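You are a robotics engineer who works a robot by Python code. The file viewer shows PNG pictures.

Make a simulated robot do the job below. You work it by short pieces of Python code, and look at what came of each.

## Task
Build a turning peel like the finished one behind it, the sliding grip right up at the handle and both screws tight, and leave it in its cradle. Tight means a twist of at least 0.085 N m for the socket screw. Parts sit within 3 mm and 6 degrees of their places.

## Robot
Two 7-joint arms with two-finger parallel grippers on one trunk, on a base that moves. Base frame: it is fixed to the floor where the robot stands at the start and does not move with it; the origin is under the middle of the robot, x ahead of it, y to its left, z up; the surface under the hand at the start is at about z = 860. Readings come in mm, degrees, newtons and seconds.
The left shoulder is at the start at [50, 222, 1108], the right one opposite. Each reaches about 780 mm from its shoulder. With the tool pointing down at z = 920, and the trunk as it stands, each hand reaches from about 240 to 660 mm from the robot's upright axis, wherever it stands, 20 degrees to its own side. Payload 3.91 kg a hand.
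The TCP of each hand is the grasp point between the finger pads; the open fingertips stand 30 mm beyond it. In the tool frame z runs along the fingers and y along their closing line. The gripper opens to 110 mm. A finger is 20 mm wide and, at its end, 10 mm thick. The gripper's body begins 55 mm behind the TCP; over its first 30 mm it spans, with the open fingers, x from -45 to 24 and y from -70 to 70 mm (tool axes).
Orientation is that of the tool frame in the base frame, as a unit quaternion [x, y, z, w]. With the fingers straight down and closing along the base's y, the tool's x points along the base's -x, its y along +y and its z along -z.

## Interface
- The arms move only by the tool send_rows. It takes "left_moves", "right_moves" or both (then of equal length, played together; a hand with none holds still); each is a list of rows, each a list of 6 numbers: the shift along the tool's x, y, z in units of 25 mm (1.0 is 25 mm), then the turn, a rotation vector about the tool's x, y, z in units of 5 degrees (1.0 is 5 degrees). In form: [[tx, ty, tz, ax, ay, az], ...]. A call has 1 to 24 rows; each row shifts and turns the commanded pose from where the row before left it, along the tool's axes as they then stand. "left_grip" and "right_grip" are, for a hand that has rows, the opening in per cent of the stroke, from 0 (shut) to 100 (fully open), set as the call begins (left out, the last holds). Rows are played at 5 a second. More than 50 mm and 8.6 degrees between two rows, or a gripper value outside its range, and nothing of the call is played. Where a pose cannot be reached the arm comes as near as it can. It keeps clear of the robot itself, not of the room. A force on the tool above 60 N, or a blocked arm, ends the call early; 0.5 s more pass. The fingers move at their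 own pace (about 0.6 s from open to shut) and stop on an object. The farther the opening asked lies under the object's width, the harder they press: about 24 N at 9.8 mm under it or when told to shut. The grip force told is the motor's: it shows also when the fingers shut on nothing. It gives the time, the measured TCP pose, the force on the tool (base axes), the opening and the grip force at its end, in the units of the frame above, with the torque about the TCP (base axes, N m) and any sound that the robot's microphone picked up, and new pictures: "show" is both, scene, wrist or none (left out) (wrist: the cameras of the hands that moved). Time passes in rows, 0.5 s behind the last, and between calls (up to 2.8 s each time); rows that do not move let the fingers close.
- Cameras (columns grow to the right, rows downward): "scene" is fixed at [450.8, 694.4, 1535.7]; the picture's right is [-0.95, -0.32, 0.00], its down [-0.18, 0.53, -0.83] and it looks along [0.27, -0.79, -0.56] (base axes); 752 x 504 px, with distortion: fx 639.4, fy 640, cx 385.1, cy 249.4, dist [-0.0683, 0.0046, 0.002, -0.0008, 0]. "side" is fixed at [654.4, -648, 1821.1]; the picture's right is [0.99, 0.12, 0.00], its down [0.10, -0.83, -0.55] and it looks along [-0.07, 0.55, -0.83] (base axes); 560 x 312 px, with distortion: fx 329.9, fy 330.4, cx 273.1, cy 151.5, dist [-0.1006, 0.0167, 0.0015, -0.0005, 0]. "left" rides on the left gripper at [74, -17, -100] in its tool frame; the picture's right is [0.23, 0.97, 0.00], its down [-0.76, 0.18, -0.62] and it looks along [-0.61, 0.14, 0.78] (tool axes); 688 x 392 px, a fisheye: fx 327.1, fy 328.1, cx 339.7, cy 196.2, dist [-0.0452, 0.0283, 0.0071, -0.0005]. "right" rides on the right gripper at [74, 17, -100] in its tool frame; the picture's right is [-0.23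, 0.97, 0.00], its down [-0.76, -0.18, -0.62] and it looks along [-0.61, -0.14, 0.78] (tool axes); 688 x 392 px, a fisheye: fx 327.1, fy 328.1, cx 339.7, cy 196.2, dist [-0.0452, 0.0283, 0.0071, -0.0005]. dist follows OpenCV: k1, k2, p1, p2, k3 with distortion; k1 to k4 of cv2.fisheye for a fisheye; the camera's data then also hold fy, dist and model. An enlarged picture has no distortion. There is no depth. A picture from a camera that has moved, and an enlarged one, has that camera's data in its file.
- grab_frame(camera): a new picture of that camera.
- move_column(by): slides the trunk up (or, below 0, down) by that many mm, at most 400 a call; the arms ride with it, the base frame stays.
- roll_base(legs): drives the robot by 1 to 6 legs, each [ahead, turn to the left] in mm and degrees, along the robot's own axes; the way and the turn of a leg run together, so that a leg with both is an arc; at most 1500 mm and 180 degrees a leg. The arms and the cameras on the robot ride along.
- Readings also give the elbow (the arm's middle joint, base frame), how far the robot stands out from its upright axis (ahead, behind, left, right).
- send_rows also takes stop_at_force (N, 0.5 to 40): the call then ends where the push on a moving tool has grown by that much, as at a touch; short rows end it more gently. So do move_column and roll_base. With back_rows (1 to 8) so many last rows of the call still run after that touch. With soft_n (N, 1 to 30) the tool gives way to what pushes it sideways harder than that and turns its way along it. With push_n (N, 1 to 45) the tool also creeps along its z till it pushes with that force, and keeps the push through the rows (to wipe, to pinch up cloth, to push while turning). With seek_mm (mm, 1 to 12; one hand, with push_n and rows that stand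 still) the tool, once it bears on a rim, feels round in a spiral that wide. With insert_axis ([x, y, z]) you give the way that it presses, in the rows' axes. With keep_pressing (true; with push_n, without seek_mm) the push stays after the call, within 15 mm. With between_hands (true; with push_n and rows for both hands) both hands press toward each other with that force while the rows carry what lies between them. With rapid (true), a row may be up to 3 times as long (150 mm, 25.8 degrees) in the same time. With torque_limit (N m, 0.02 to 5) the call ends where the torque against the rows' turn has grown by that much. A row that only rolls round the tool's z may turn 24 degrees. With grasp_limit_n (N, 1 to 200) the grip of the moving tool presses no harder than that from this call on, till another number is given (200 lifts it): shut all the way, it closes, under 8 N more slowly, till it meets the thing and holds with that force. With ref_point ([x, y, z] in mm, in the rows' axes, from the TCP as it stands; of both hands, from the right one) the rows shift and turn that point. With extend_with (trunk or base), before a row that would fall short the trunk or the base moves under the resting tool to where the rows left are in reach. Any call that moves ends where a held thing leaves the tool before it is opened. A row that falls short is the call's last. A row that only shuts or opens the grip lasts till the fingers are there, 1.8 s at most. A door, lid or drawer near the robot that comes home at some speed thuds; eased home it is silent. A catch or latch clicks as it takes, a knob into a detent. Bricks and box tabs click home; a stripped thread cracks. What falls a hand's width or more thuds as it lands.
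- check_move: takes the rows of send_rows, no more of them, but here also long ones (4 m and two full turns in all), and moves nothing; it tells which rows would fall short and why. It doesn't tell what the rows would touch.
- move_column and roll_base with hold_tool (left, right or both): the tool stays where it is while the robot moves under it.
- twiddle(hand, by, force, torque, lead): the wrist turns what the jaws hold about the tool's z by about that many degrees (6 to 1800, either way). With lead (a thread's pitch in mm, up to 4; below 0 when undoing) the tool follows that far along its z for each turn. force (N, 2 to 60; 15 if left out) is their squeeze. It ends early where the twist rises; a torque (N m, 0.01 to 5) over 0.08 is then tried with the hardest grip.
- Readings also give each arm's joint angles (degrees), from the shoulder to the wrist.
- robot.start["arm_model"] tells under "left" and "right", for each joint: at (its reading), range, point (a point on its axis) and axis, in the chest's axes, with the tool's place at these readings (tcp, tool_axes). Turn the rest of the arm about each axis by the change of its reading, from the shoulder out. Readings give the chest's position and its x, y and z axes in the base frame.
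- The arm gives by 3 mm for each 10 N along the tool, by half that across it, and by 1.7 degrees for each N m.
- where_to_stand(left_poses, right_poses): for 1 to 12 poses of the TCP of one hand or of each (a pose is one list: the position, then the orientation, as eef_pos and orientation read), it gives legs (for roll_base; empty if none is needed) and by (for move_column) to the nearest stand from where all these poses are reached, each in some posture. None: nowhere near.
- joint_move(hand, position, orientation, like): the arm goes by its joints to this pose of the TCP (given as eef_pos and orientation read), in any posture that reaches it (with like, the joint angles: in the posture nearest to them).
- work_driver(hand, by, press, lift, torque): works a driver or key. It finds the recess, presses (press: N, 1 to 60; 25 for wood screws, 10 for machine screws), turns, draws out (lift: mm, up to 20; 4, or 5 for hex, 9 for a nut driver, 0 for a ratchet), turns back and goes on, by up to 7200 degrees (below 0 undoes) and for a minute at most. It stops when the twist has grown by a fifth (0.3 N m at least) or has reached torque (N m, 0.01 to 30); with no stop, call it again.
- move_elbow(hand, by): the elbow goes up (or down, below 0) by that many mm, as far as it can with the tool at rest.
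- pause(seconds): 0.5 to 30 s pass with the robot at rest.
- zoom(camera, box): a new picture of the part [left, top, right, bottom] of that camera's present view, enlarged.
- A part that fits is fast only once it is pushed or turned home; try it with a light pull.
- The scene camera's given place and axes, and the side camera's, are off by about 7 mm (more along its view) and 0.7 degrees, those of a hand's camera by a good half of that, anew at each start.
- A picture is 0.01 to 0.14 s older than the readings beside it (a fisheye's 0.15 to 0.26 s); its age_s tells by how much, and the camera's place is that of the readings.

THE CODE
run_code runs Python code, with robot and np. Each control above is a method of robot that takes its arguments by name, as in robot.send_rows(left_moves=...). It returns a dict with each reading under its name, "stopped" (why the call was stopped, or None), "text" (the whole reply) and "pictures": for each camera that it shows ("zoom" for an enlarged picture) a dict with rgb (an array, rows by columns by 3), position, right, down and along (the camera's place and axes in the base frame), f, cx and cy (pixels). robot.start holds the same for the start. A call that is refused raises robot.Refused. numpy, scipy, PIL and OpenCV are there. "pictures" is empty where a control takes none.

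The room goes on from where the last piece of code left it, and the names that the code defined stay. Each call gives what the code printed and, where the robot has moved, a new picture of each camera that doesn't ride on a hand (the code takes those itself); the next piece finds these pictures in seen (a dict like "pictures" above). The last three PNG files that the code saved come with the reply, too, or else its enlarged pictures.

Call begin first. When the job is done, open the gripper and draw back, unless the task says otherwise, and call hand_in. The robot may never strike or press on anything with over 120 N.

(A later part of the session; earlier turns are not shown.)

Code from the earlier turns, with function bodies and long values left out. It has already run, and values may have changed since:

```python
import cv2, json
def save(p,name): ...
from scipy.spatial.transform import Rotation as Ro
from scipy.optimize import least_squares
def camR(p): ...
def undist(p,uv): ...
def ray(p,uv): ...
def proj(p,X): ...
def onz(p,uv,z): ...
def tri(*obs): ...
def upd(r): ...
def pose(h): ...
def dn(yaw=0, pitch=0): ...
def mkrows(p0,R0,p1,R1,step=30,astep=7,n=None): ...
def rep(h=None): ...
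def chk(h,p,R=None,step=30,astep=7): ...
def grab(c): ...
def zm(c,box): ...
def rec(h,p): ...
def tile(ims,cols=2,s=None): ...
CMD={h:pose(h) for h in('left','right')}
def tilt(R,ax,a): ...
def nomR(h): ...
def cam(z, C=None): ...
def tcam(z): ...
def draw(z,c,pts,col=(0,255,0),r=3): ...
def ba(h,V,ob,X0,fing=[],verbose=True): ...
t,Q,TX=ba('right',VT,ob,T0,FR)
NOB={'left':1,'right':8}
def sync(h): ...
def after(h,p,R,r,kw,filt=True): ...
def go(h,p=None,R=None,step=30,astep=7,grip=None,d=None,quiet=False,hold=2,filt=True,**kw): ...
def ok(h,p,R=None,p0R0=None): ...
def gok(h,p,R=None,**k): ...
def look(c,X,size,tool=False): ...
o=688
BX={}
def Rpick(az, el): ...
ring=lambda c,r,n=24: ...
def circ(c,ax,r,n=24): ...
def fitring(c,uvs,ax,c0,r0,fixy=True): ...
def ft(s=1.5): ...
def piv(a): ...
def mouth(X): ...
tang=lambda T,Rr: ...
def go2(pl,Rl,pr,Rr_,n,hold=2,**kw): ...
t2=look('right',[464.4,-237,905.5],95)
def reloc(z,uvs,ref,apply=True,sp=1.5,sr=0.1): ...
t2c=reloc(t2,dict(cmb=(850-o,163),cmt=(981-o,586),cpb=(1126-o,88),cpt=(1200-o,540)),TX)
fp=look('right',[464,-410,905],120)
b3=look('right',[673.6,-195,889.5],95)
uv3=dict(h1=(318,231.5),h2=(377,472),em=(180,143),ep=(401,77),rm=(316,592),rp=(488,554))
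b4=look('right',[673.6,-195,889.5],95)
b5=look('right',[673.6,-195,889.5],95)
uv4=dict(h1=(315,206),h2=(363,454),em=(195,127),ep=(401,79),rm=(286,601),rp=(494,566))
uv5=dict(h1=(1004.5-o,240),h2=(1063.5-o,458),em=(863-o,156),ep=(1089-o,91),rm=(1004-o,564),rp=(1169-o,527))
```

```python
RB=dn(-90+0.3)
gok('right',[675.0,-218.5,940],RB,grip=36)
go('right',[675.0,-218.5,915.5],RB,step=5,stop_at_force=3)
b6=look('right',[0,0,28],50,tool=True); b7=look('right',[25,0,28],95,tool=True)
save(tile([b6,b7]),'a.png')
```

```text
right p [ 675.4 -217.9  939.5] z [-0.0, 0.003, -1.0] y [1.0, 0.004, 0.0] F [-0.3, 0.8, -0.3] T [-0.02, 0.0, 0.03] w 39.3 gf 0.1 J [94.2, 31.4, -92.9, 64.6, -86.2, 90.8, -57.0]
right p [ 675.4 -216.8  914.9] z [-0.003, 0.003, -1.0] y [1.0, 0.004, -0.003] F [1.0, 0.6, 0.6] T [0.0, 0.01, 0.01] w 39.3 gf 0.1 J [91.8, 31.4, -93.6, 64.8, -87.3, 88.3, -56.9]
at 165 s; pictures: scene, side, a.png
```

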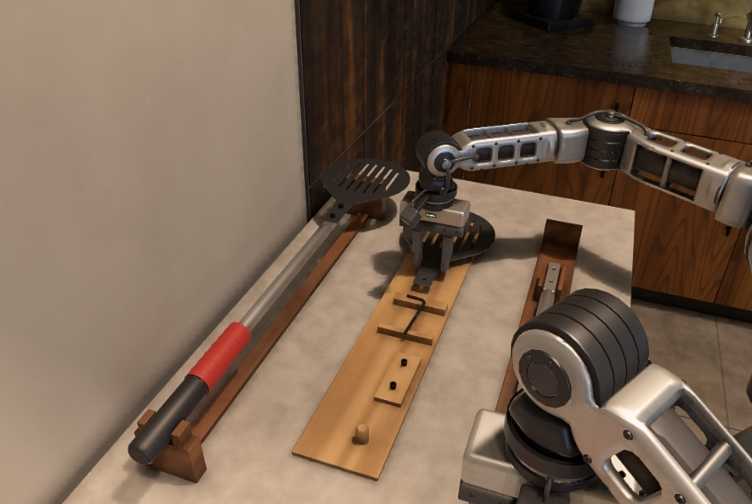

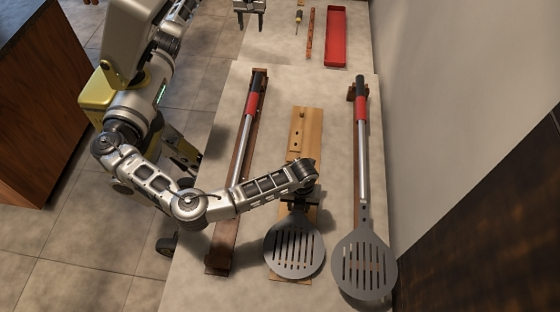

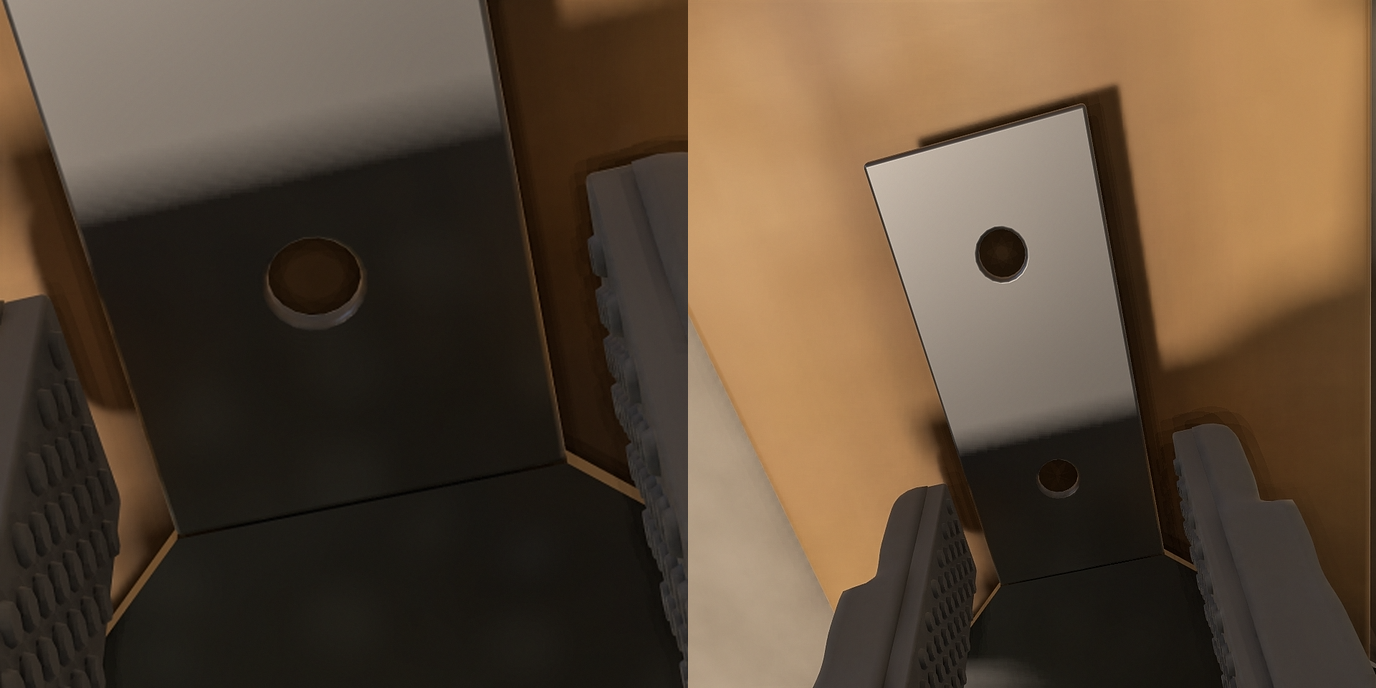

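```python
uv7=dict(h1=(1001.5-o,254.5),h2=(1058.5-o,478.5),em=(865-o,168),ep=(1084-o,107),rm=(1001-o,584),rp=(1164-o,553))
c=tcam(b7)
for zz in(24,25,26,27,28,29):
    X={n:onz(c,uv,zz) for n,uv in uv7.items()}; print(zz,X['h1'],X['h2'],X['rm'],X['rp'],round(np.linalg.norm(X['h1']-X['h2']),2),round(np.linalg.norm(X['em']-X['ep']),2),round(np.linalg.norm(X['rm']-X['rp']),2))
for n in uv7: print(n,*tri((b3,uv3[n]),(b7,uv7[n])))
```

```text
24 [45.21 -0.06 24.  ] [ 8.66 -0.05 24.  ] [-10.05 -15.21  24.  ] [-10.28  15.11  24.  ] 36.55 30.09 30.32
25 [44.97 -0.17 25.  ] [ 8.14 -0.15 25.  ] [-10.71 -15.43  25.  ] [-10.95  15.13  25.  ] 36.83 30.32 30.56
26 [44.74 -0.27 26.  ] [ 7.62 -0.26 26.  ] [-11.38 -15.66  26.  ] [-11.62  15.14  26.  ] 37.12 30.56 30.8
27 [44.5  -0.38 27.  ] [ 7.1  -0.36 27.  ] [-12.05 -15.88  27.  ] [-12.29  15.15  27.  ] 37.4 30.79 31.03
28 [44.27 -0.49 28.  ] [ 6.58 -0.47 28.  ] [-12.71 -16.11  28.  ] [-12.96  15.16  28.  ] 37.69 31.03 31.27
29 [44.03 -0.59 29.  ] [ 6.06 -0.57 29.  ] [-13.38 -16.33  29.  ] [-13.63  15.18  29.  ] 37.98 31.26 31.51
h1 [ 673.27 -176.87  876.2 ] [0.17 0.17]
h2 [ 673.84 -216.03  879.43] [0.15 0.15]
em [ 657.26 -160.04  880.29] [0.25 0.25]
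ep [ 690.08 -160.92  869.05] [0.05 0.05]
rm [ 656.88 -238.13  877.15] [0.18 0.18]
rp [ 690.43 -235.98  880.39] [0.07 0.07]
at 165 s; pictures: none, as the robot has not moved
```

```python
go('right',d=[-0.3,0,-2.0],step=2,stop_at_force=3)
go('right',grip=0,hold=6,filt=False)
b8=look('right',[25,0,26],95,tool=True); b9=look('right',[0,0,26],50,tool=True)
sc=zm('scene',[410,255,445,290])
save(tile([b8,b9]),'a.png'); save(sc,'b.png')
```

```text
right p [ 675.2 -217.6  912.6] z [-0.001, 0.001, -1.0] y [1.0, 0.003, -0.001] F [-0.1, -0.9, -0.2] T [-0.01, -0.04, 0.02] w 39.3 gf 0.1 J [91.6, 31.4, -93.6, 64.8, -87.4, 88.0, -56.9]
right p [ 675.3 -217.5  912.6] z [-0.003, 0.003, -1.0] y [1.0, 0.004, -0.003] F [-0.1, -0.3, 1.1] T [0.03, -0.02, 0.02] w 31.5 gf 23.9 J [91.6, 31.3, -93.6, 64.8, -87.4, 88.0, -56.9]
at 168 s; pictures: scene, side, a.png, b.png
```

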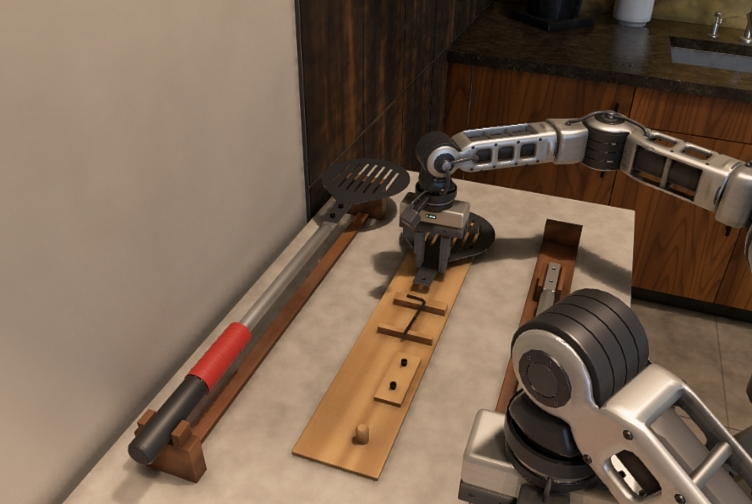

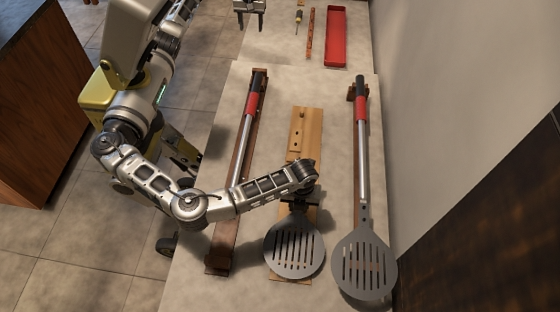

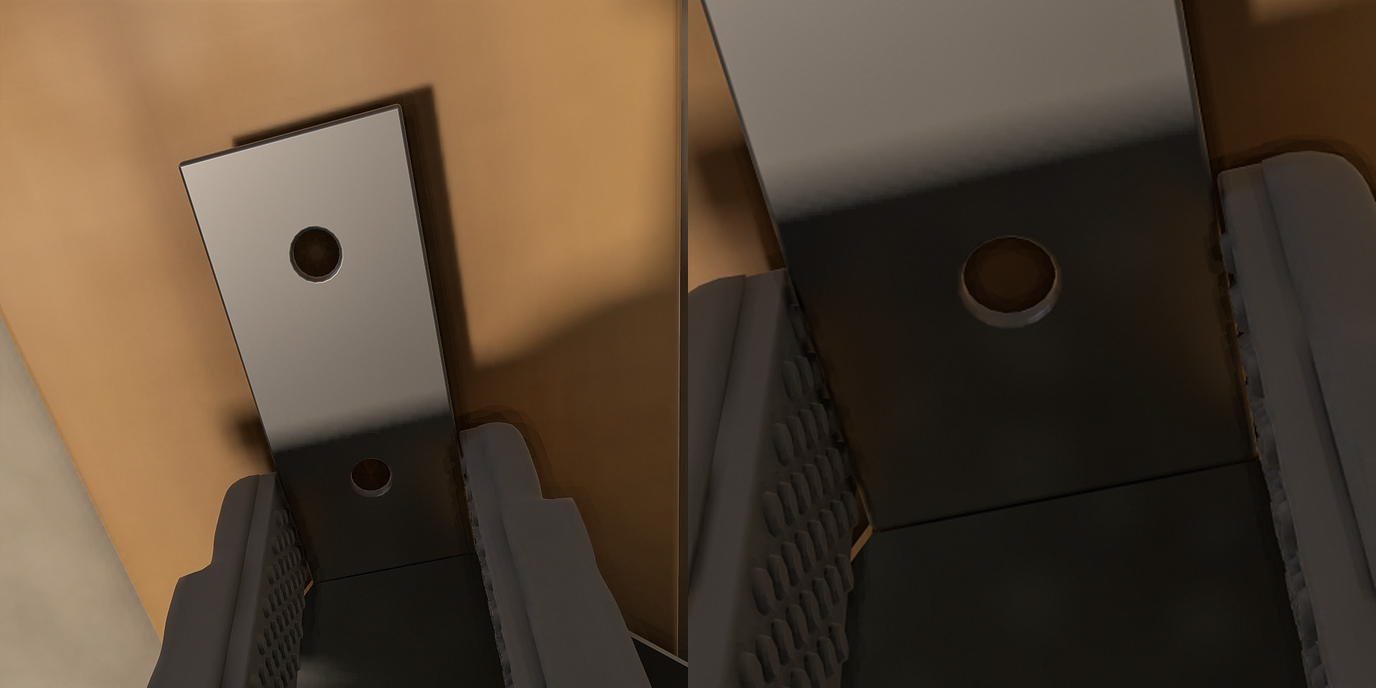

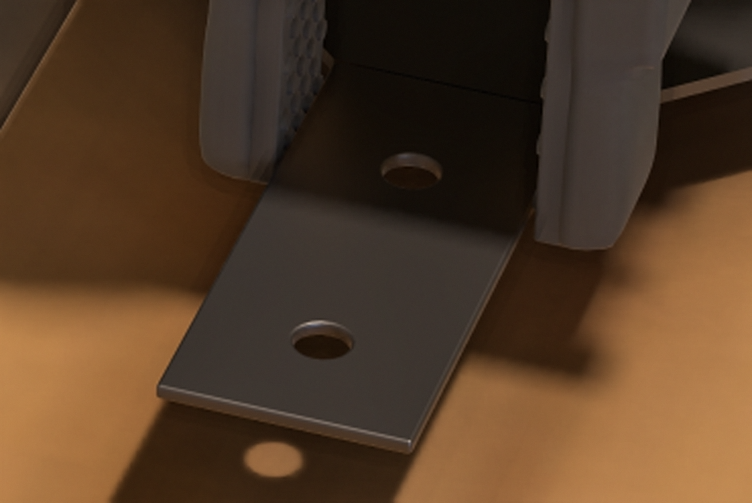

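```python
go('right',d=[0,0,6],step=1.5,filt=False)
print(ft(1.5))
b10=look('right',[25,0,26],95,tool=True)
sc=zm('scene',[390,195,510,300])
save(tile([b8,b10]),'a.png'); save(sc,'b.png')
```

```text
right p [ 675.7 -218.7  920.2] z [-0.003, 0.006, -1.0] y [1.0, 0.003, -0.003] F [0.0, -0.4, -1.6] T [0.13, -0.01, 0.02] w 31.5 gf 23.9 J [92.2, 31.4, -93.3, 64.9, -87.1, 88.7, -56.9]
{'left': (array([-0.3,  0. , -0.5]), array([-0.01, -0.03,  0.02])), 'right': (array([ 0. , -0.8, -1.7]), array([ 0.05,  0.01, -0.01]))}
at 171 s; pictures: scene, side, a.png, b.png
```

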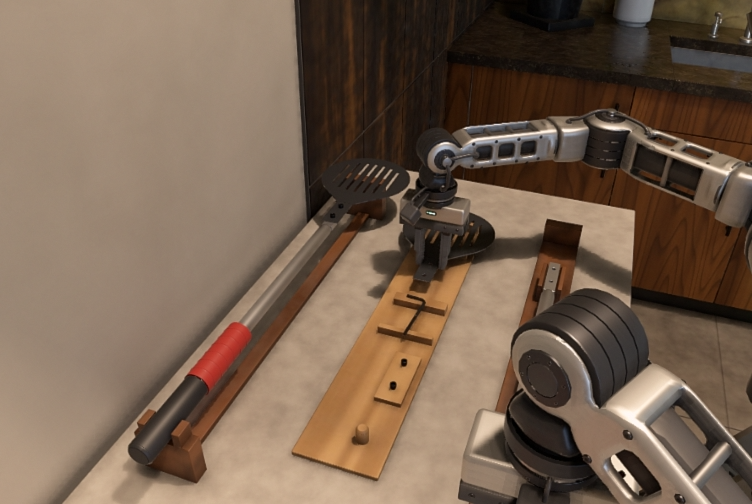

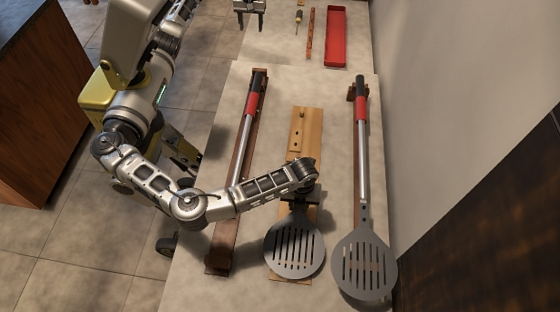

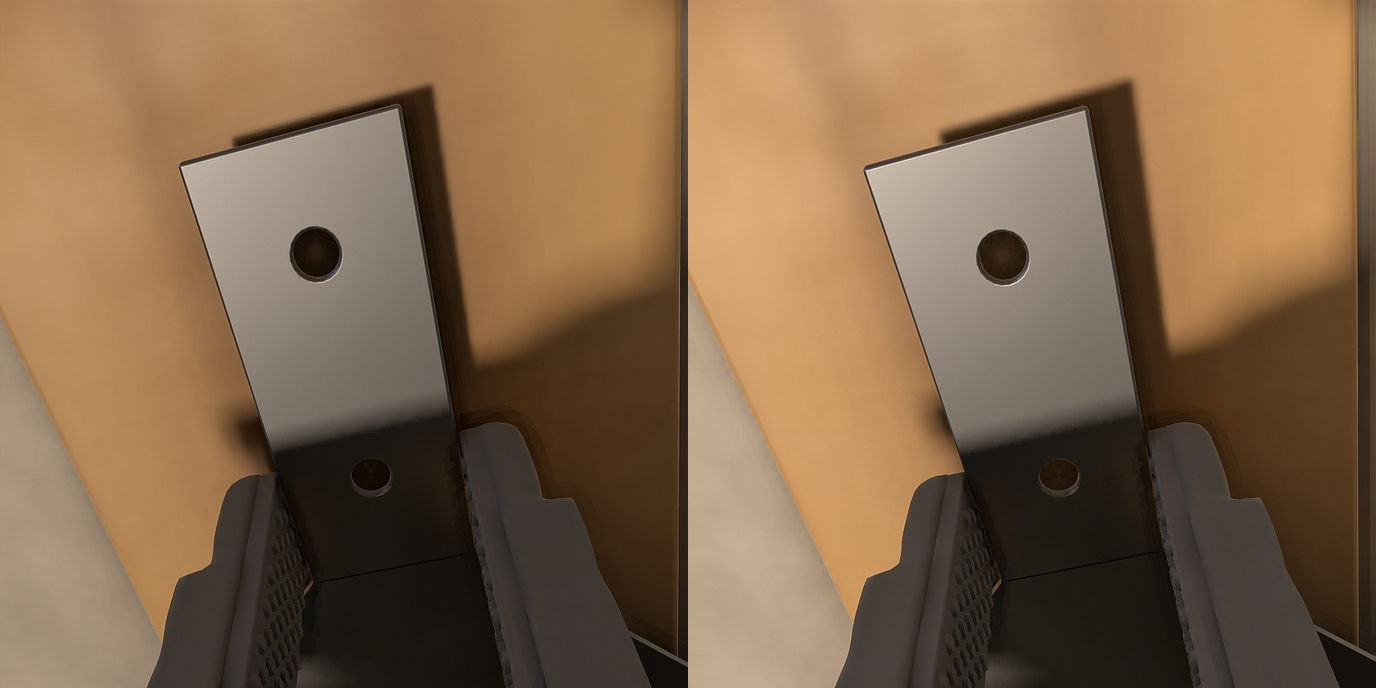

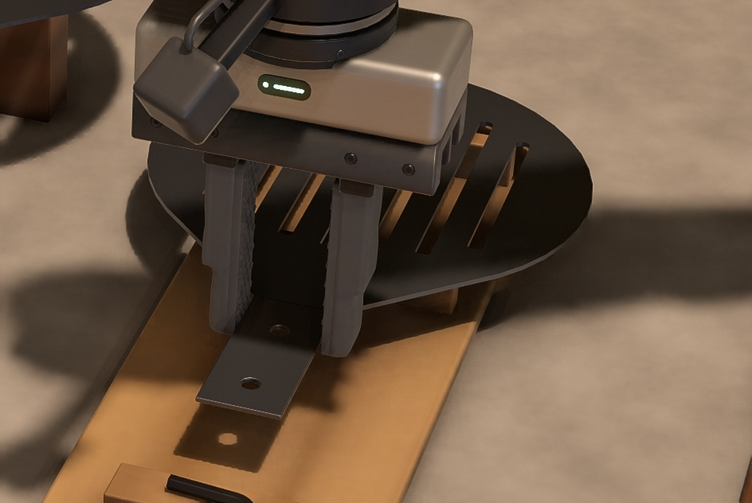

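```python
uv8=dict(h1=(315.5,254),h2=(371,477.5),em=(179,167),ep=(399,107),rm=(315,582),rp=(479,553))
NECK={n:onz(tcam(b8),uv,26.0) for n,uv in uv8.items()}; print(NECK)
def fitbody(c,uvs,ref,piv_,prior=(3,3,3,5,10,5)):
    def f(x):
        Q=Ro.from_rotvec(x[3:],degrees=True)
        return np.r_[np.concatenate([(proj(c,piv_+Q.apply(ref[n]-piv_)+x[:3])[0]-uv) for n,uv in uvs.items()]),x/np.array(prior)]
    s=least_squares(f,np.zeros(6)); print('body',s.x,'res',s.fun[:-6]); return s.x
fitbody(tcam(b10),dict(h1=(1002.5-o,257.5),h2=(1059.5-o,477.5),em=(864-o,171),ep=(1087-o,109),rm=(1003-o,581)),NECK,np.array([0,0,26.]))
go('right',d=[0,0,6],step=1.5,filt=False)
print(ft(2))
b11=look('right',[25,0,26],95,tool=True)
sc=zm('side',[255,190,340,295])
save(tile([b10,b11]),'a.png'); save(sc,'b.png')
```

```text
{'h1': array([44.2 ,  0.07, 26.  ]), 'h2': array([ 6.38, -0.08, 26.  ]), 'em': array([ 59.56, -15.39,  26.  ]), 'ep': array([59.48, 15.73, 26.  ]), 'rm': array([-13.  , -15.46,  26.  ]), 'rp': array([-13.68,  16.08,  26.  ])}
body [-0.    0.02  0.16  0.98  2.16 -0.11] res [ 0.32 -0.35 -0.45  0.26 -0.15  0.07 -0.02  0.11  0.31 -0.09]
right p [ 675.6 -218.6  925.4] z [-0.001, 0.007, -1.0] y [1.0, 0.003, -0.001] F [0.8, 0.0, -0.7] T [0.11, 0.01, 0.0] w 31.5 gf 23.5 J [92.7, 31.4, -93.1, 64.8, -86.9, 89.3, -56.9]
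{'left': (array([-0.5,  0.1,  0. ]), array([ 0.01,  0.  , -0.01])), 'right': (array([-1.3, -0.1, -1.2]), array([ 0.13, -0.02,  0.03]))}
at 174 s; pictures: scene, side, a.png, b.png
```

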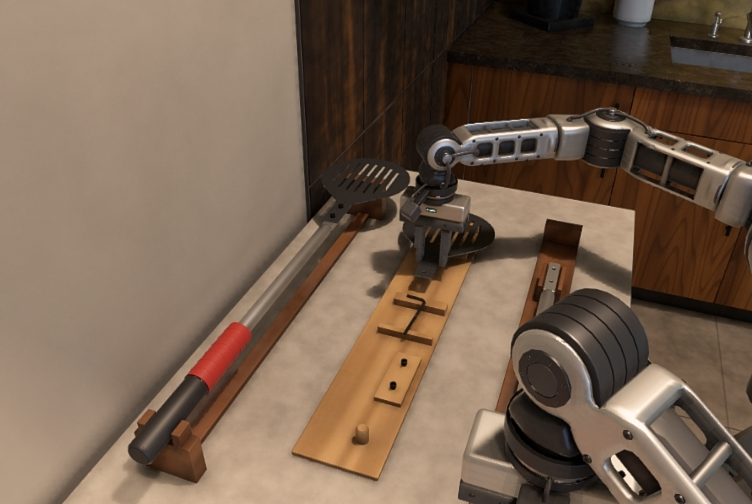

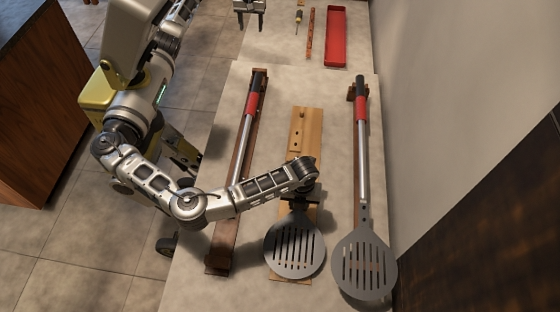

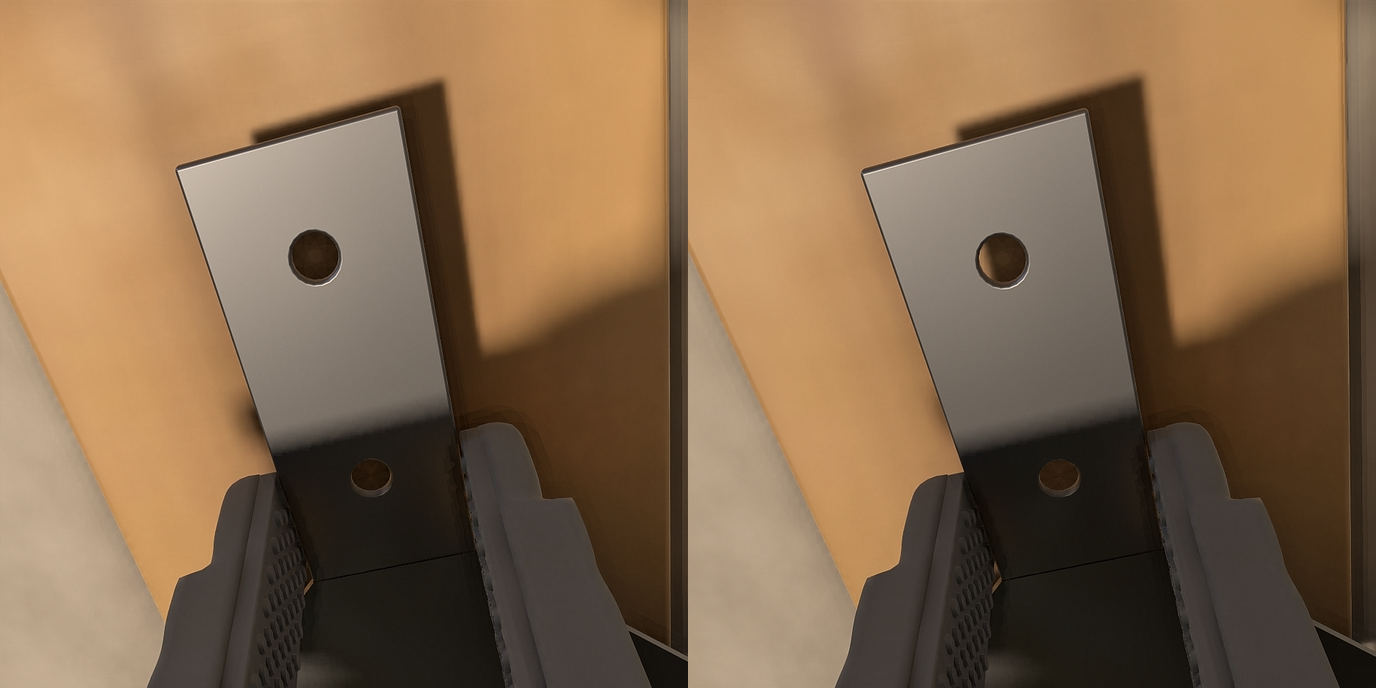

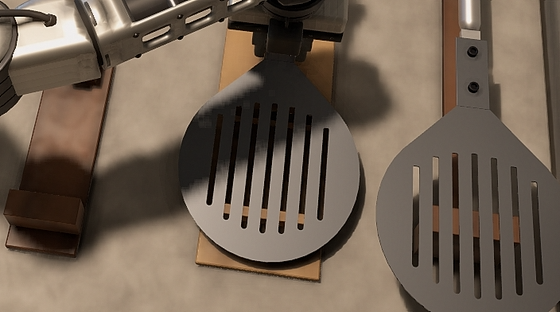

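```python
fitbody(tcam(b11),dict(h1=(1002-o,261),h2=(1059.5-o,478),em=(862-o,175),ep=(1087-o,112),rm=(1003-o,580)),NECK,np.array([0,0,26.]))
go('right',d=[0,0,6],step=1.5,filt=False)
print(ft(3))
b12=look('right',[25,0,26],95,tool=True)
sc=zm('side',[255,190,340,295])
save(tile([b11,b12]),'a.png'); save(sc,'b.png')
```

```text
body [-0.09 -0.02  0.32  1.19  3.8  -0.18] res [ 0.33 -0.54 -0.56  0.36 -0.19  0.14  0.04  0.16  0.4  -0.11]
right p [ 675.2 -217.7  932.5] z [-0.001, 0.007, -1.0] y [1.0, 0.004, -0.001] F [0.0, 0.4, -0.7] T [0.14, 0.02, 0.01] w 31.5 gf 23.9 J [93.3, 31.3, -92.9, 64.6, -86.6, 89.9, -57.0]
{'left': (array([-0.4, -0.8,  0.9]), array([-0.01,  0.01, -0.01])), 'right': (array([ 0.4,  0.2, -1.8]), array([ 0.11, -0.05, -0.01]))}
at 179 s; pictures: scene, side, a.png, b.png
```

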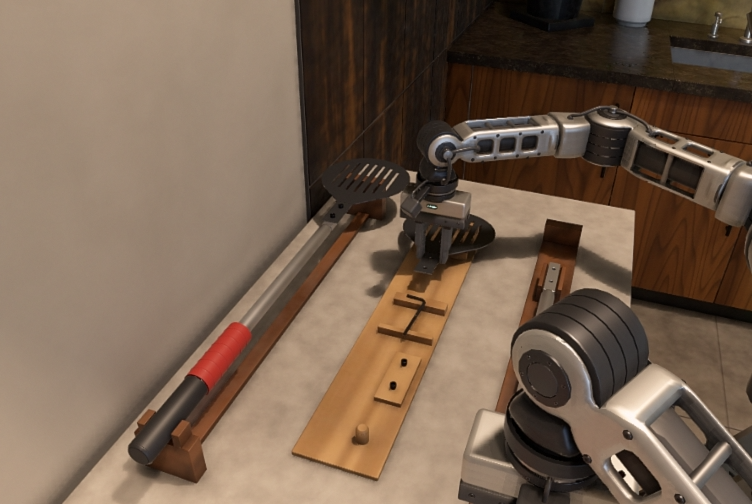

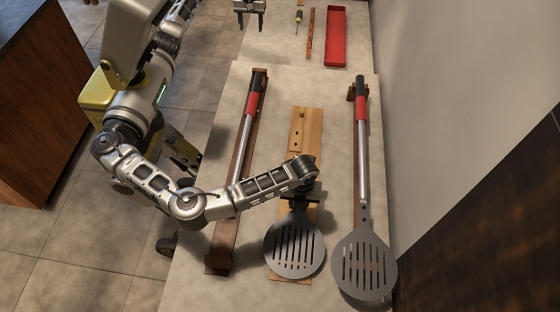

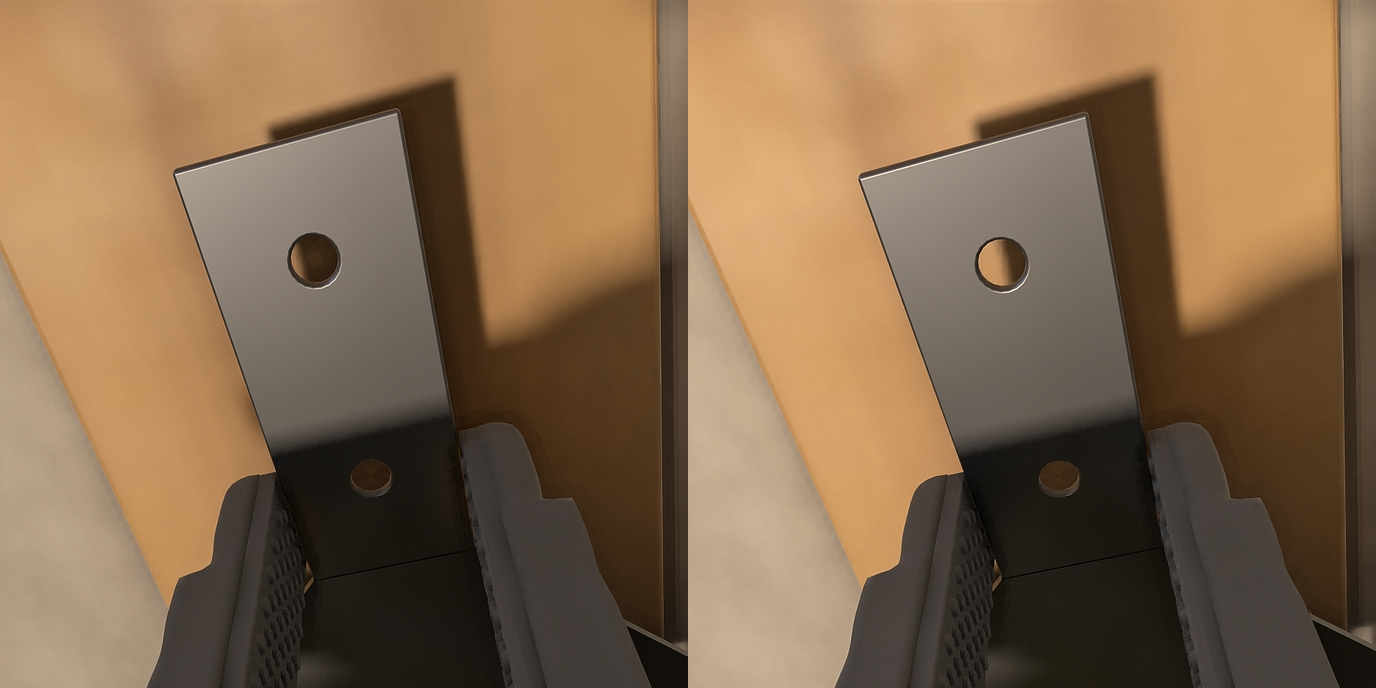

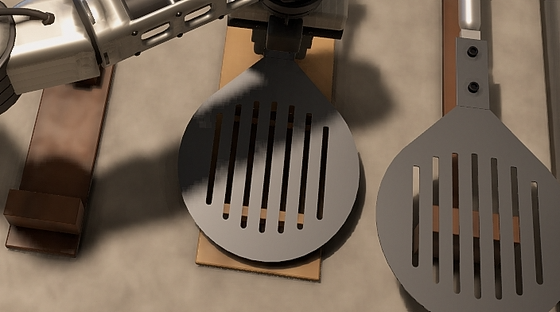

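```python
go('right',d=[0,0,-18],step=1.5,filt=False,hold=3)
print(ft(1))
b13=look('right',[25,0,26],95,tool=True)
sd=zm('side',[195,185,335,295]); sc=zm('scene',[520,210,595,300])
save(cv2.resize(sd['rgb'],None,fx=2,fy=2,interpolation=cv2.INTER_CUBIC),'a.png'); save(sc,'b.png'); save(b13,'c.png')
```

```text
right p [ 674.9 -217.5  912.7] z [-0.003, -0.0, -1.0] y [1.0, 0.004, -0.003] F [-1.3, -0.9, 0.3] T [-0.09, 0.07, 0.0] w 31.5 gf 24.2 J [91.6, 31.3, -93.5, 65.0, -87.6, 88.2, -56.7]
{'left': (array([-0.8,  0.5, -0.4]), array([0.03, 0.  , 0.  ])), 'right': (array([-0.1,  0.2, -0.1]), array([-0.07, -0.02,  0.01]))}
at 183 s; pictures: scene, side, a.png, b.png, c.png
```

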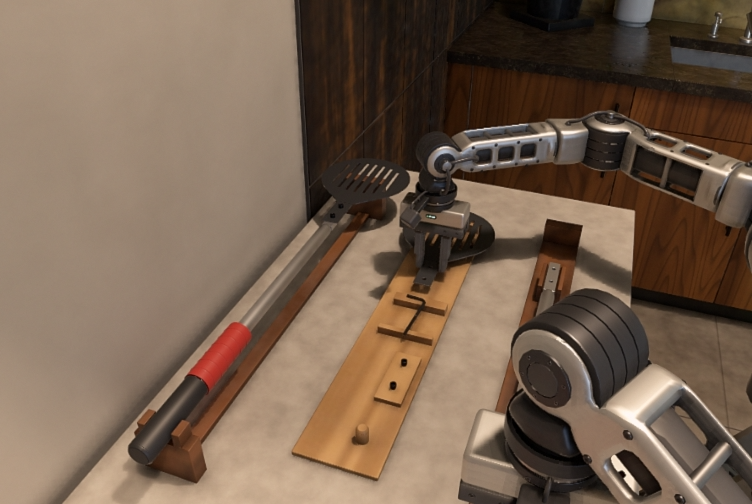

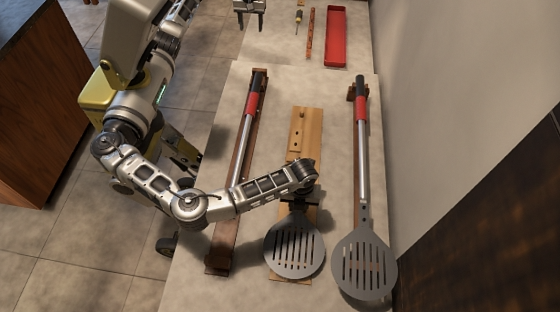

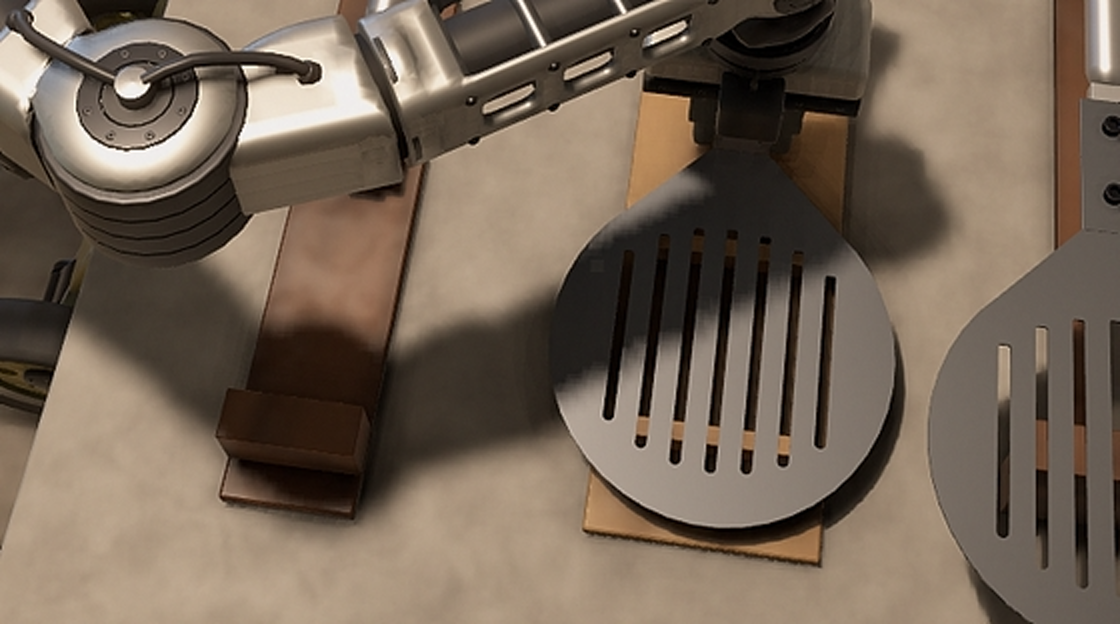

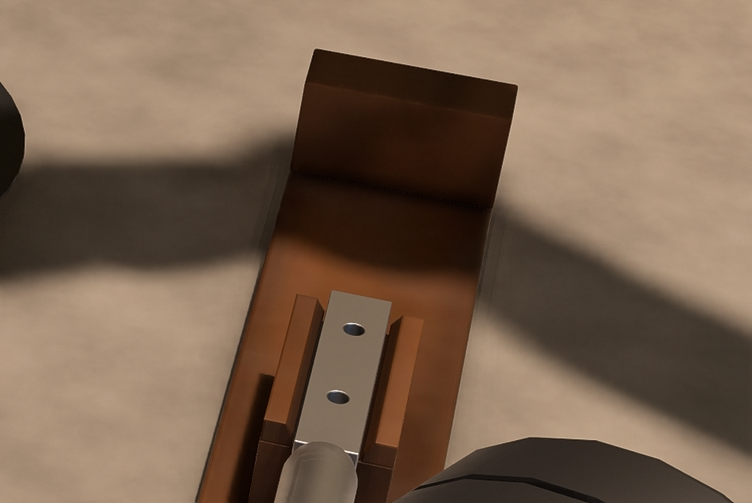

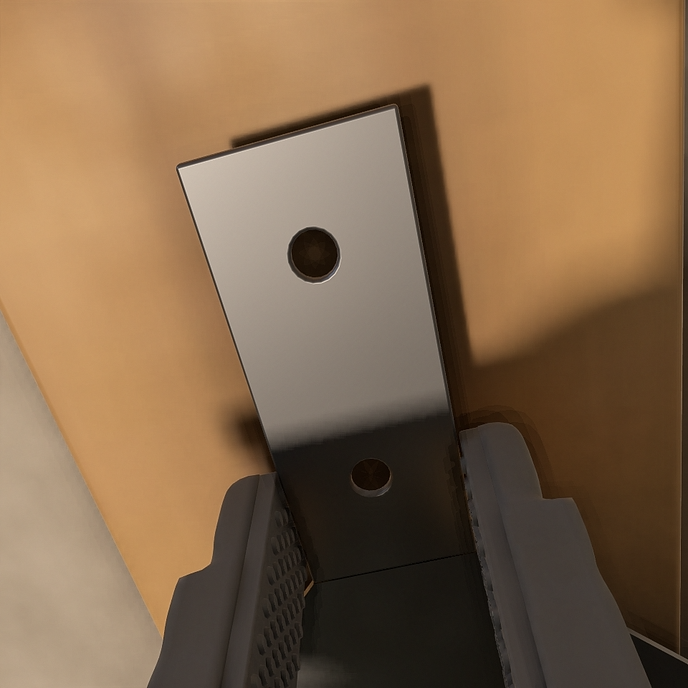

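```python
def fixcam(c,pairs):
    def mk(x):
        d=dict(c); M=Ro.from_rotvec(x[3:],degrees=True).as_matrix()@camR(c); d.update(position=c['position']+x[:3],right=M[:,0],down=M[:,1],along=M[:,2]); return d
    f=lambda x: np.r_[np.concatenate([(proj(mk(x),X)[0]-uv)/1.5 for uv,X in pairs]),x[:3]/7,x[3:]/0.7]
    s=least_squares(f,np.zeros(6)); print(s.x,s.fun[:-6]*1.5); return mk(s.x)
scc=fixcam(sc,[((353.5,329),[464.59,-255.74,905.55]),((338,397),[464.39,-217.68,905.55]),((331,291),[474.06,-275.11,905.55]),((391,302),[455.55,-275.04,905.55])])
for uv in[(315,49),(518,85),(305,82),(510,115)]: print('post',onz(scc,uv,905.5))
print('post foot',onz(scc,(291,173),868),onz(scc,(493,208),868))
sdc=fixcam(sd,[((715/2,148/2),[659.5,-231.5,888]),((771/2,152/2),[690.5,-231.5,888])])
for n,uv,zz in[('tip',(718,527),888),('left',(550,340),888),('right',(894,360),888),('rail',(712,426),886),('rail far',(712,445),886),('near rail',(732,238),886),('board end',(584,531),868),('board end',(821,563),868),('post',(229,388),905.5),('post',(365,406),905.5),('post',(217,435),905.5),('post',(354,455),905.5),('base end',(220,497),868),('base end',(355,514),868)]:
    print(n,onz(sdc,np.array(uv)/2,zz))
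```

```text
[-3.13  0.06  1.49 -0.55  0.29  0.4 ] [ 0.11  0.34  1.13  0.63 -0.51 -0.75 -0.74 -0.26]
post [ 498.02 -425.41  905.5 ]
post [ 428.75 -424.67  905.5 ]
post [ 498.38 -401.45  905.5 ]
post [ 429.67 -403.34  905.5 ]
post foot [ 497.9  -401.98  868.  ] [ 428.89 -403.11  868.  ]
[-1.26  2.1   0.97  0.41  0.23  0.04] [-0.07 -0.66  0.02  0.53]
tip [ 678.95 -430.79  888.  ]
left [ 584.33 -349.22  888.  ]
right [ 761.57 -337.93  888.  ]
rail [ 671.66 -382.1   886.  ]
rail far [ 672.51 -391.47  886.  ]
near rail [ 673.32 -281.97  886.  ]
board end [ 613.22 -436.27  868.  ]
board end [ 731.59 -436.9   868.  ]
post [ 429.27 -398.48  905.5 ]
post [ 498.73 -398.94  905.5 ]
post [ 428.88 -421.82  905.5 ]
post [ 498.05 -423.02  905.5 ]
base end [ 428.64 -442.51  868.  ]
base end [ 497.98 -442.26  868.  ]
at 183 s; pictures: none, as the robot has not moved
```

```python
def tiltpose(x,E,s,th,Rb):
    c,sn=np.cos(np.radians(th)),np.sin(np.radians(th))
    return np.array([x,E[0]+s*c-28*sn,E[1]+s*sn+28*c]),Ro.from_euler('x',th,degrees=True)*Rb
def pathrows(h,poses):
    p0,R0=CMD[h]; rows=[]
    for p,R in poses:
        rows+=mkrows(p0,R0,np.array(p),R,n=1); p0,R0=np.array(p),R
    return rows
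P0,Rb=CMD['right']; print(P0)
E=(P0[1]-173,P0[2]-28)
sfun=lambda th:173+25*min(1,th/25)
poses=[tiltpose(P0[0],E,sfun(th),th,Rb) for th in np.linspace(3,72,24)]
print(robot.check_move(right_moves=pathrows('right',poses))['text'])
pl=[list(map(float,np.r_[p,R.as_quat()])) for p,R in poses[3::4]+[tiltpose(464.5,(-424.5,905.5),s,th,Rb) for s,th in((198,70),(190,35),(162,0))]]
print(robot.where_to_stand(right_poses=pl)['text'])
```

```text
[ 674.76 -218.33  913.4 ]
right hand would fall short: row 22, 23, 24 (row 22: joint 6 at its end (1 is at the shoulder); short by 6.0 mm and 1.0 degrees; no clear posture reaches the last pose from here; it does with the base 100.0 mm ahead and 0.0 to the left; it does with the tool turned by [0.0, -9.0, -29.0] degrees about the base axes; with extend_with the robot looks for a place from which the rows are in reach)
legs: [[0.0, -63.4], [167.7, 0.0], [0.0, 63.4]]
by: 0.0
at 183 s; pictures: scene, side
```

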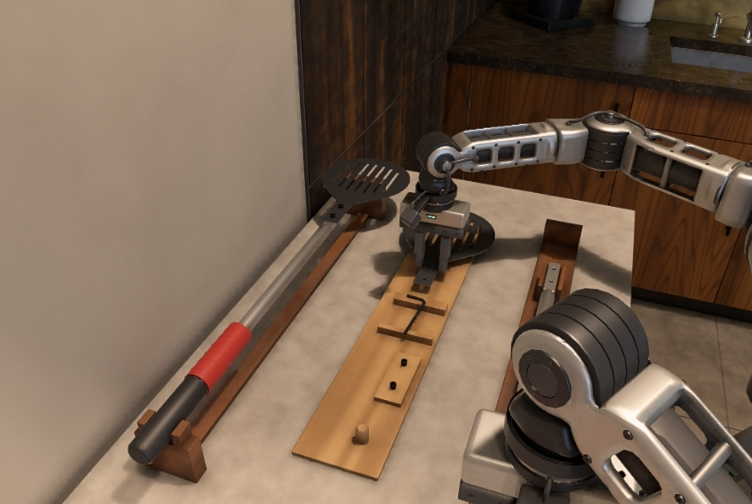

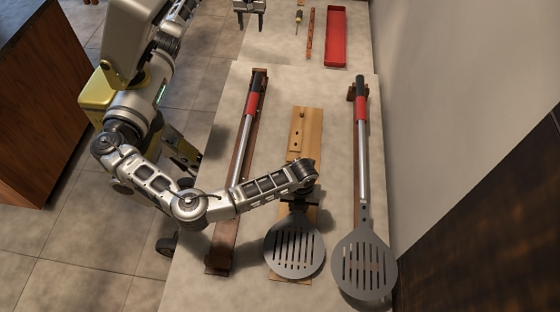

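```python
EP=(-424.5,905.5)
for TH in (63,60,57):
    a=[tiltpose(P0[0],E,sfun(th),th,Rb) for th in np.linspace(TH/6,TH,6)]
    b=[tiltpose(464.5,EP,198 if th>30 else 162+36*th/30,th,Rb) for th in np.linspace(TH,0,7)]
    up=(a[-1][0]+[-20,0,45],a[-1][1]); up2=(b[0][0]+[0,0,25],b[0][1])
    print(TH,robot.check_move(right_moves=pathrows('right',a+[(a[-1][0]+[0,0,20],a[-1][1]),up,up2]+b))['text'])
```

```text
63 every row is in reach
60 every row is in reach
57 every row is in reach
at 183 s; pictures: scene, side
```

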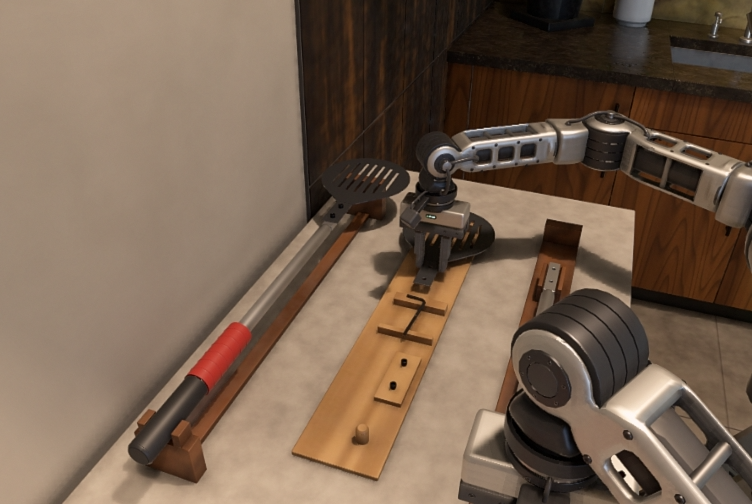

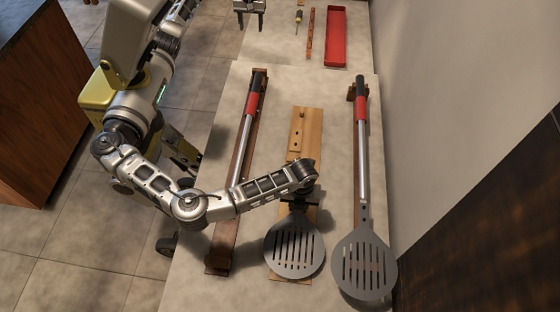

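```python
def gopath(h,poses,hold=2,**kw):
    rows=pathrows(h,poses)+[[0.]*6]*hold
    for i in range(0,len(rows),24):
        r=upd(robot.send_rows(**{h+'_moves':rows[i:i+24]},**kw))
        if r['stopped']: break
    after(h,np.array(poses[-1][0]),poses[-1][1],r,kw,False); rep(h); return r
gopath('right',[tiltpose(P0[0],E,sfun(th),th,Rb) for th in np.linspace(25/20,25,20)],stop_at_force=6)
b14=look('right',[25,0,26],95,tool=True)
save(tile([b13,b14]),'a.png'); save(zm('scene',[380,150,520,300]),'b.png')
```

```text
right p [ 675.7 -222.7  995.1] z [-0.004, 0.422, -0.906] y [1.0, 0.005, -0.002] F [0.9, -0.3, -1.0] T [-0.02, -0.05, -0.02] w 31.5 gf 24.0 J [91.9, 38.3, -80.5, 60.5, -70.7, 90.3, -66.1]
at 187 s; pictures: scene, side, a.png, b.png
```

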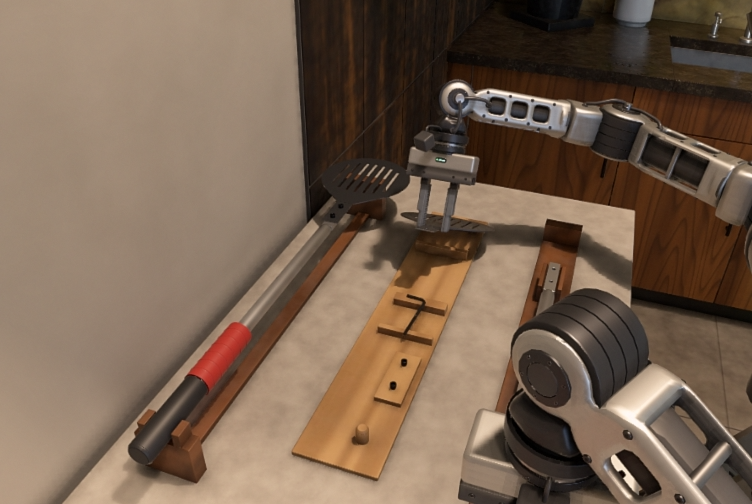

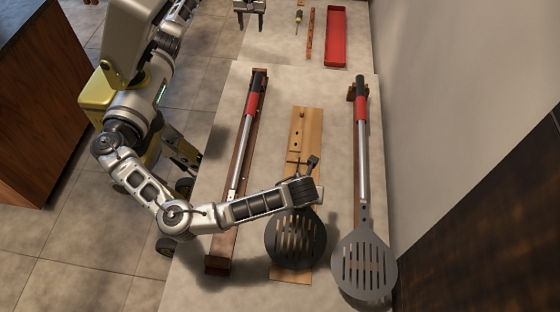

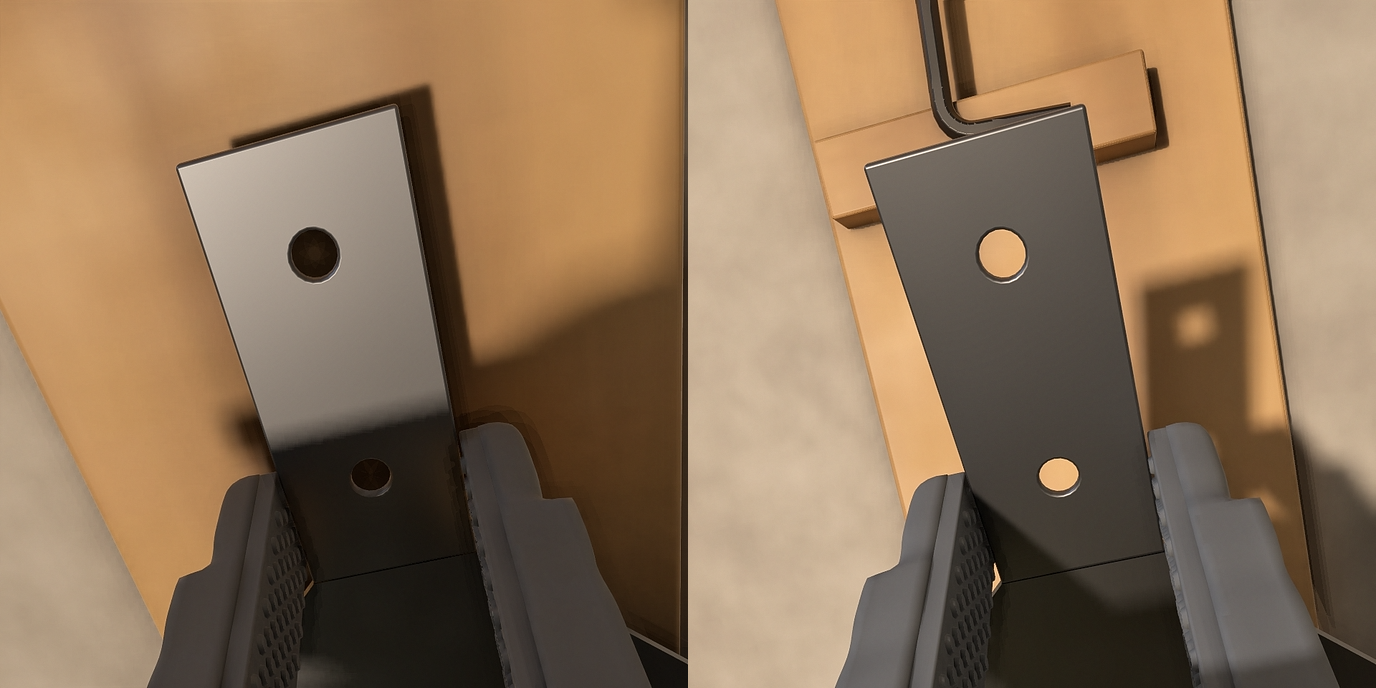

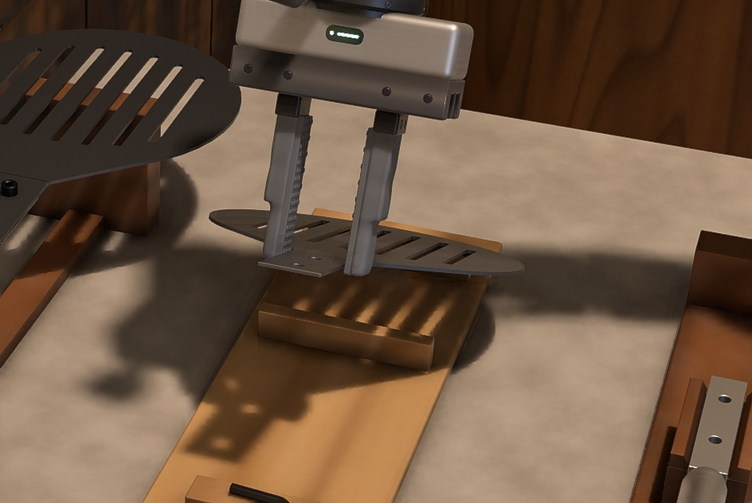

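```python
gopath('right',[tiltpose(P0[0],E,sfun(th),th,Rb) for th in np.linspace(27,63,20)],stop_at_force=6)
b15=look('right',[25,0,26],95,tool=True)
go('right',d=[0,0,12],step=2,filt=False)
print(ft(3))
b16=look('right',[25,0,26],95,tool=True)
save(tile([b15,b16]),'a.png'); save(zm('scene',[380,130,530,280]),'b.png')
```

```text
right p [ 674.4 -324.2 1073.4] z [0.003, 0.89, -0.457] y [1.0, -0.001, 0.004] F [-0.7, -0.5, -1.6] T [0.03, -0.01, -0.01] w 31.5 gf 23.9 J [91.7, 36.3, -65.6, 19.1, -49.4, 110.9, -90.2]
right p [ 675.5 -325.4 1086.4] z [0.003, 0.89, -0.457] y [1.0, -0.001, 0.004] F [-0.3, 0.2, -1.4] T [0.01, 0.03, -0.03] w 31.5 gf 24.5 J [94.2, 34.2, -66.1, 14.5, -50.3, 113.0, -90.9]
{'left': (array([0.4, 0.1, 0.1]), array([-0.01,  0.  ,  0.  ])), 'right': (array([ 1.3,  0.3, -1.3]), array([0.06, 0.  , 0.03]))}
at 198 s; pictures: scene, side, a.png, b.png
```

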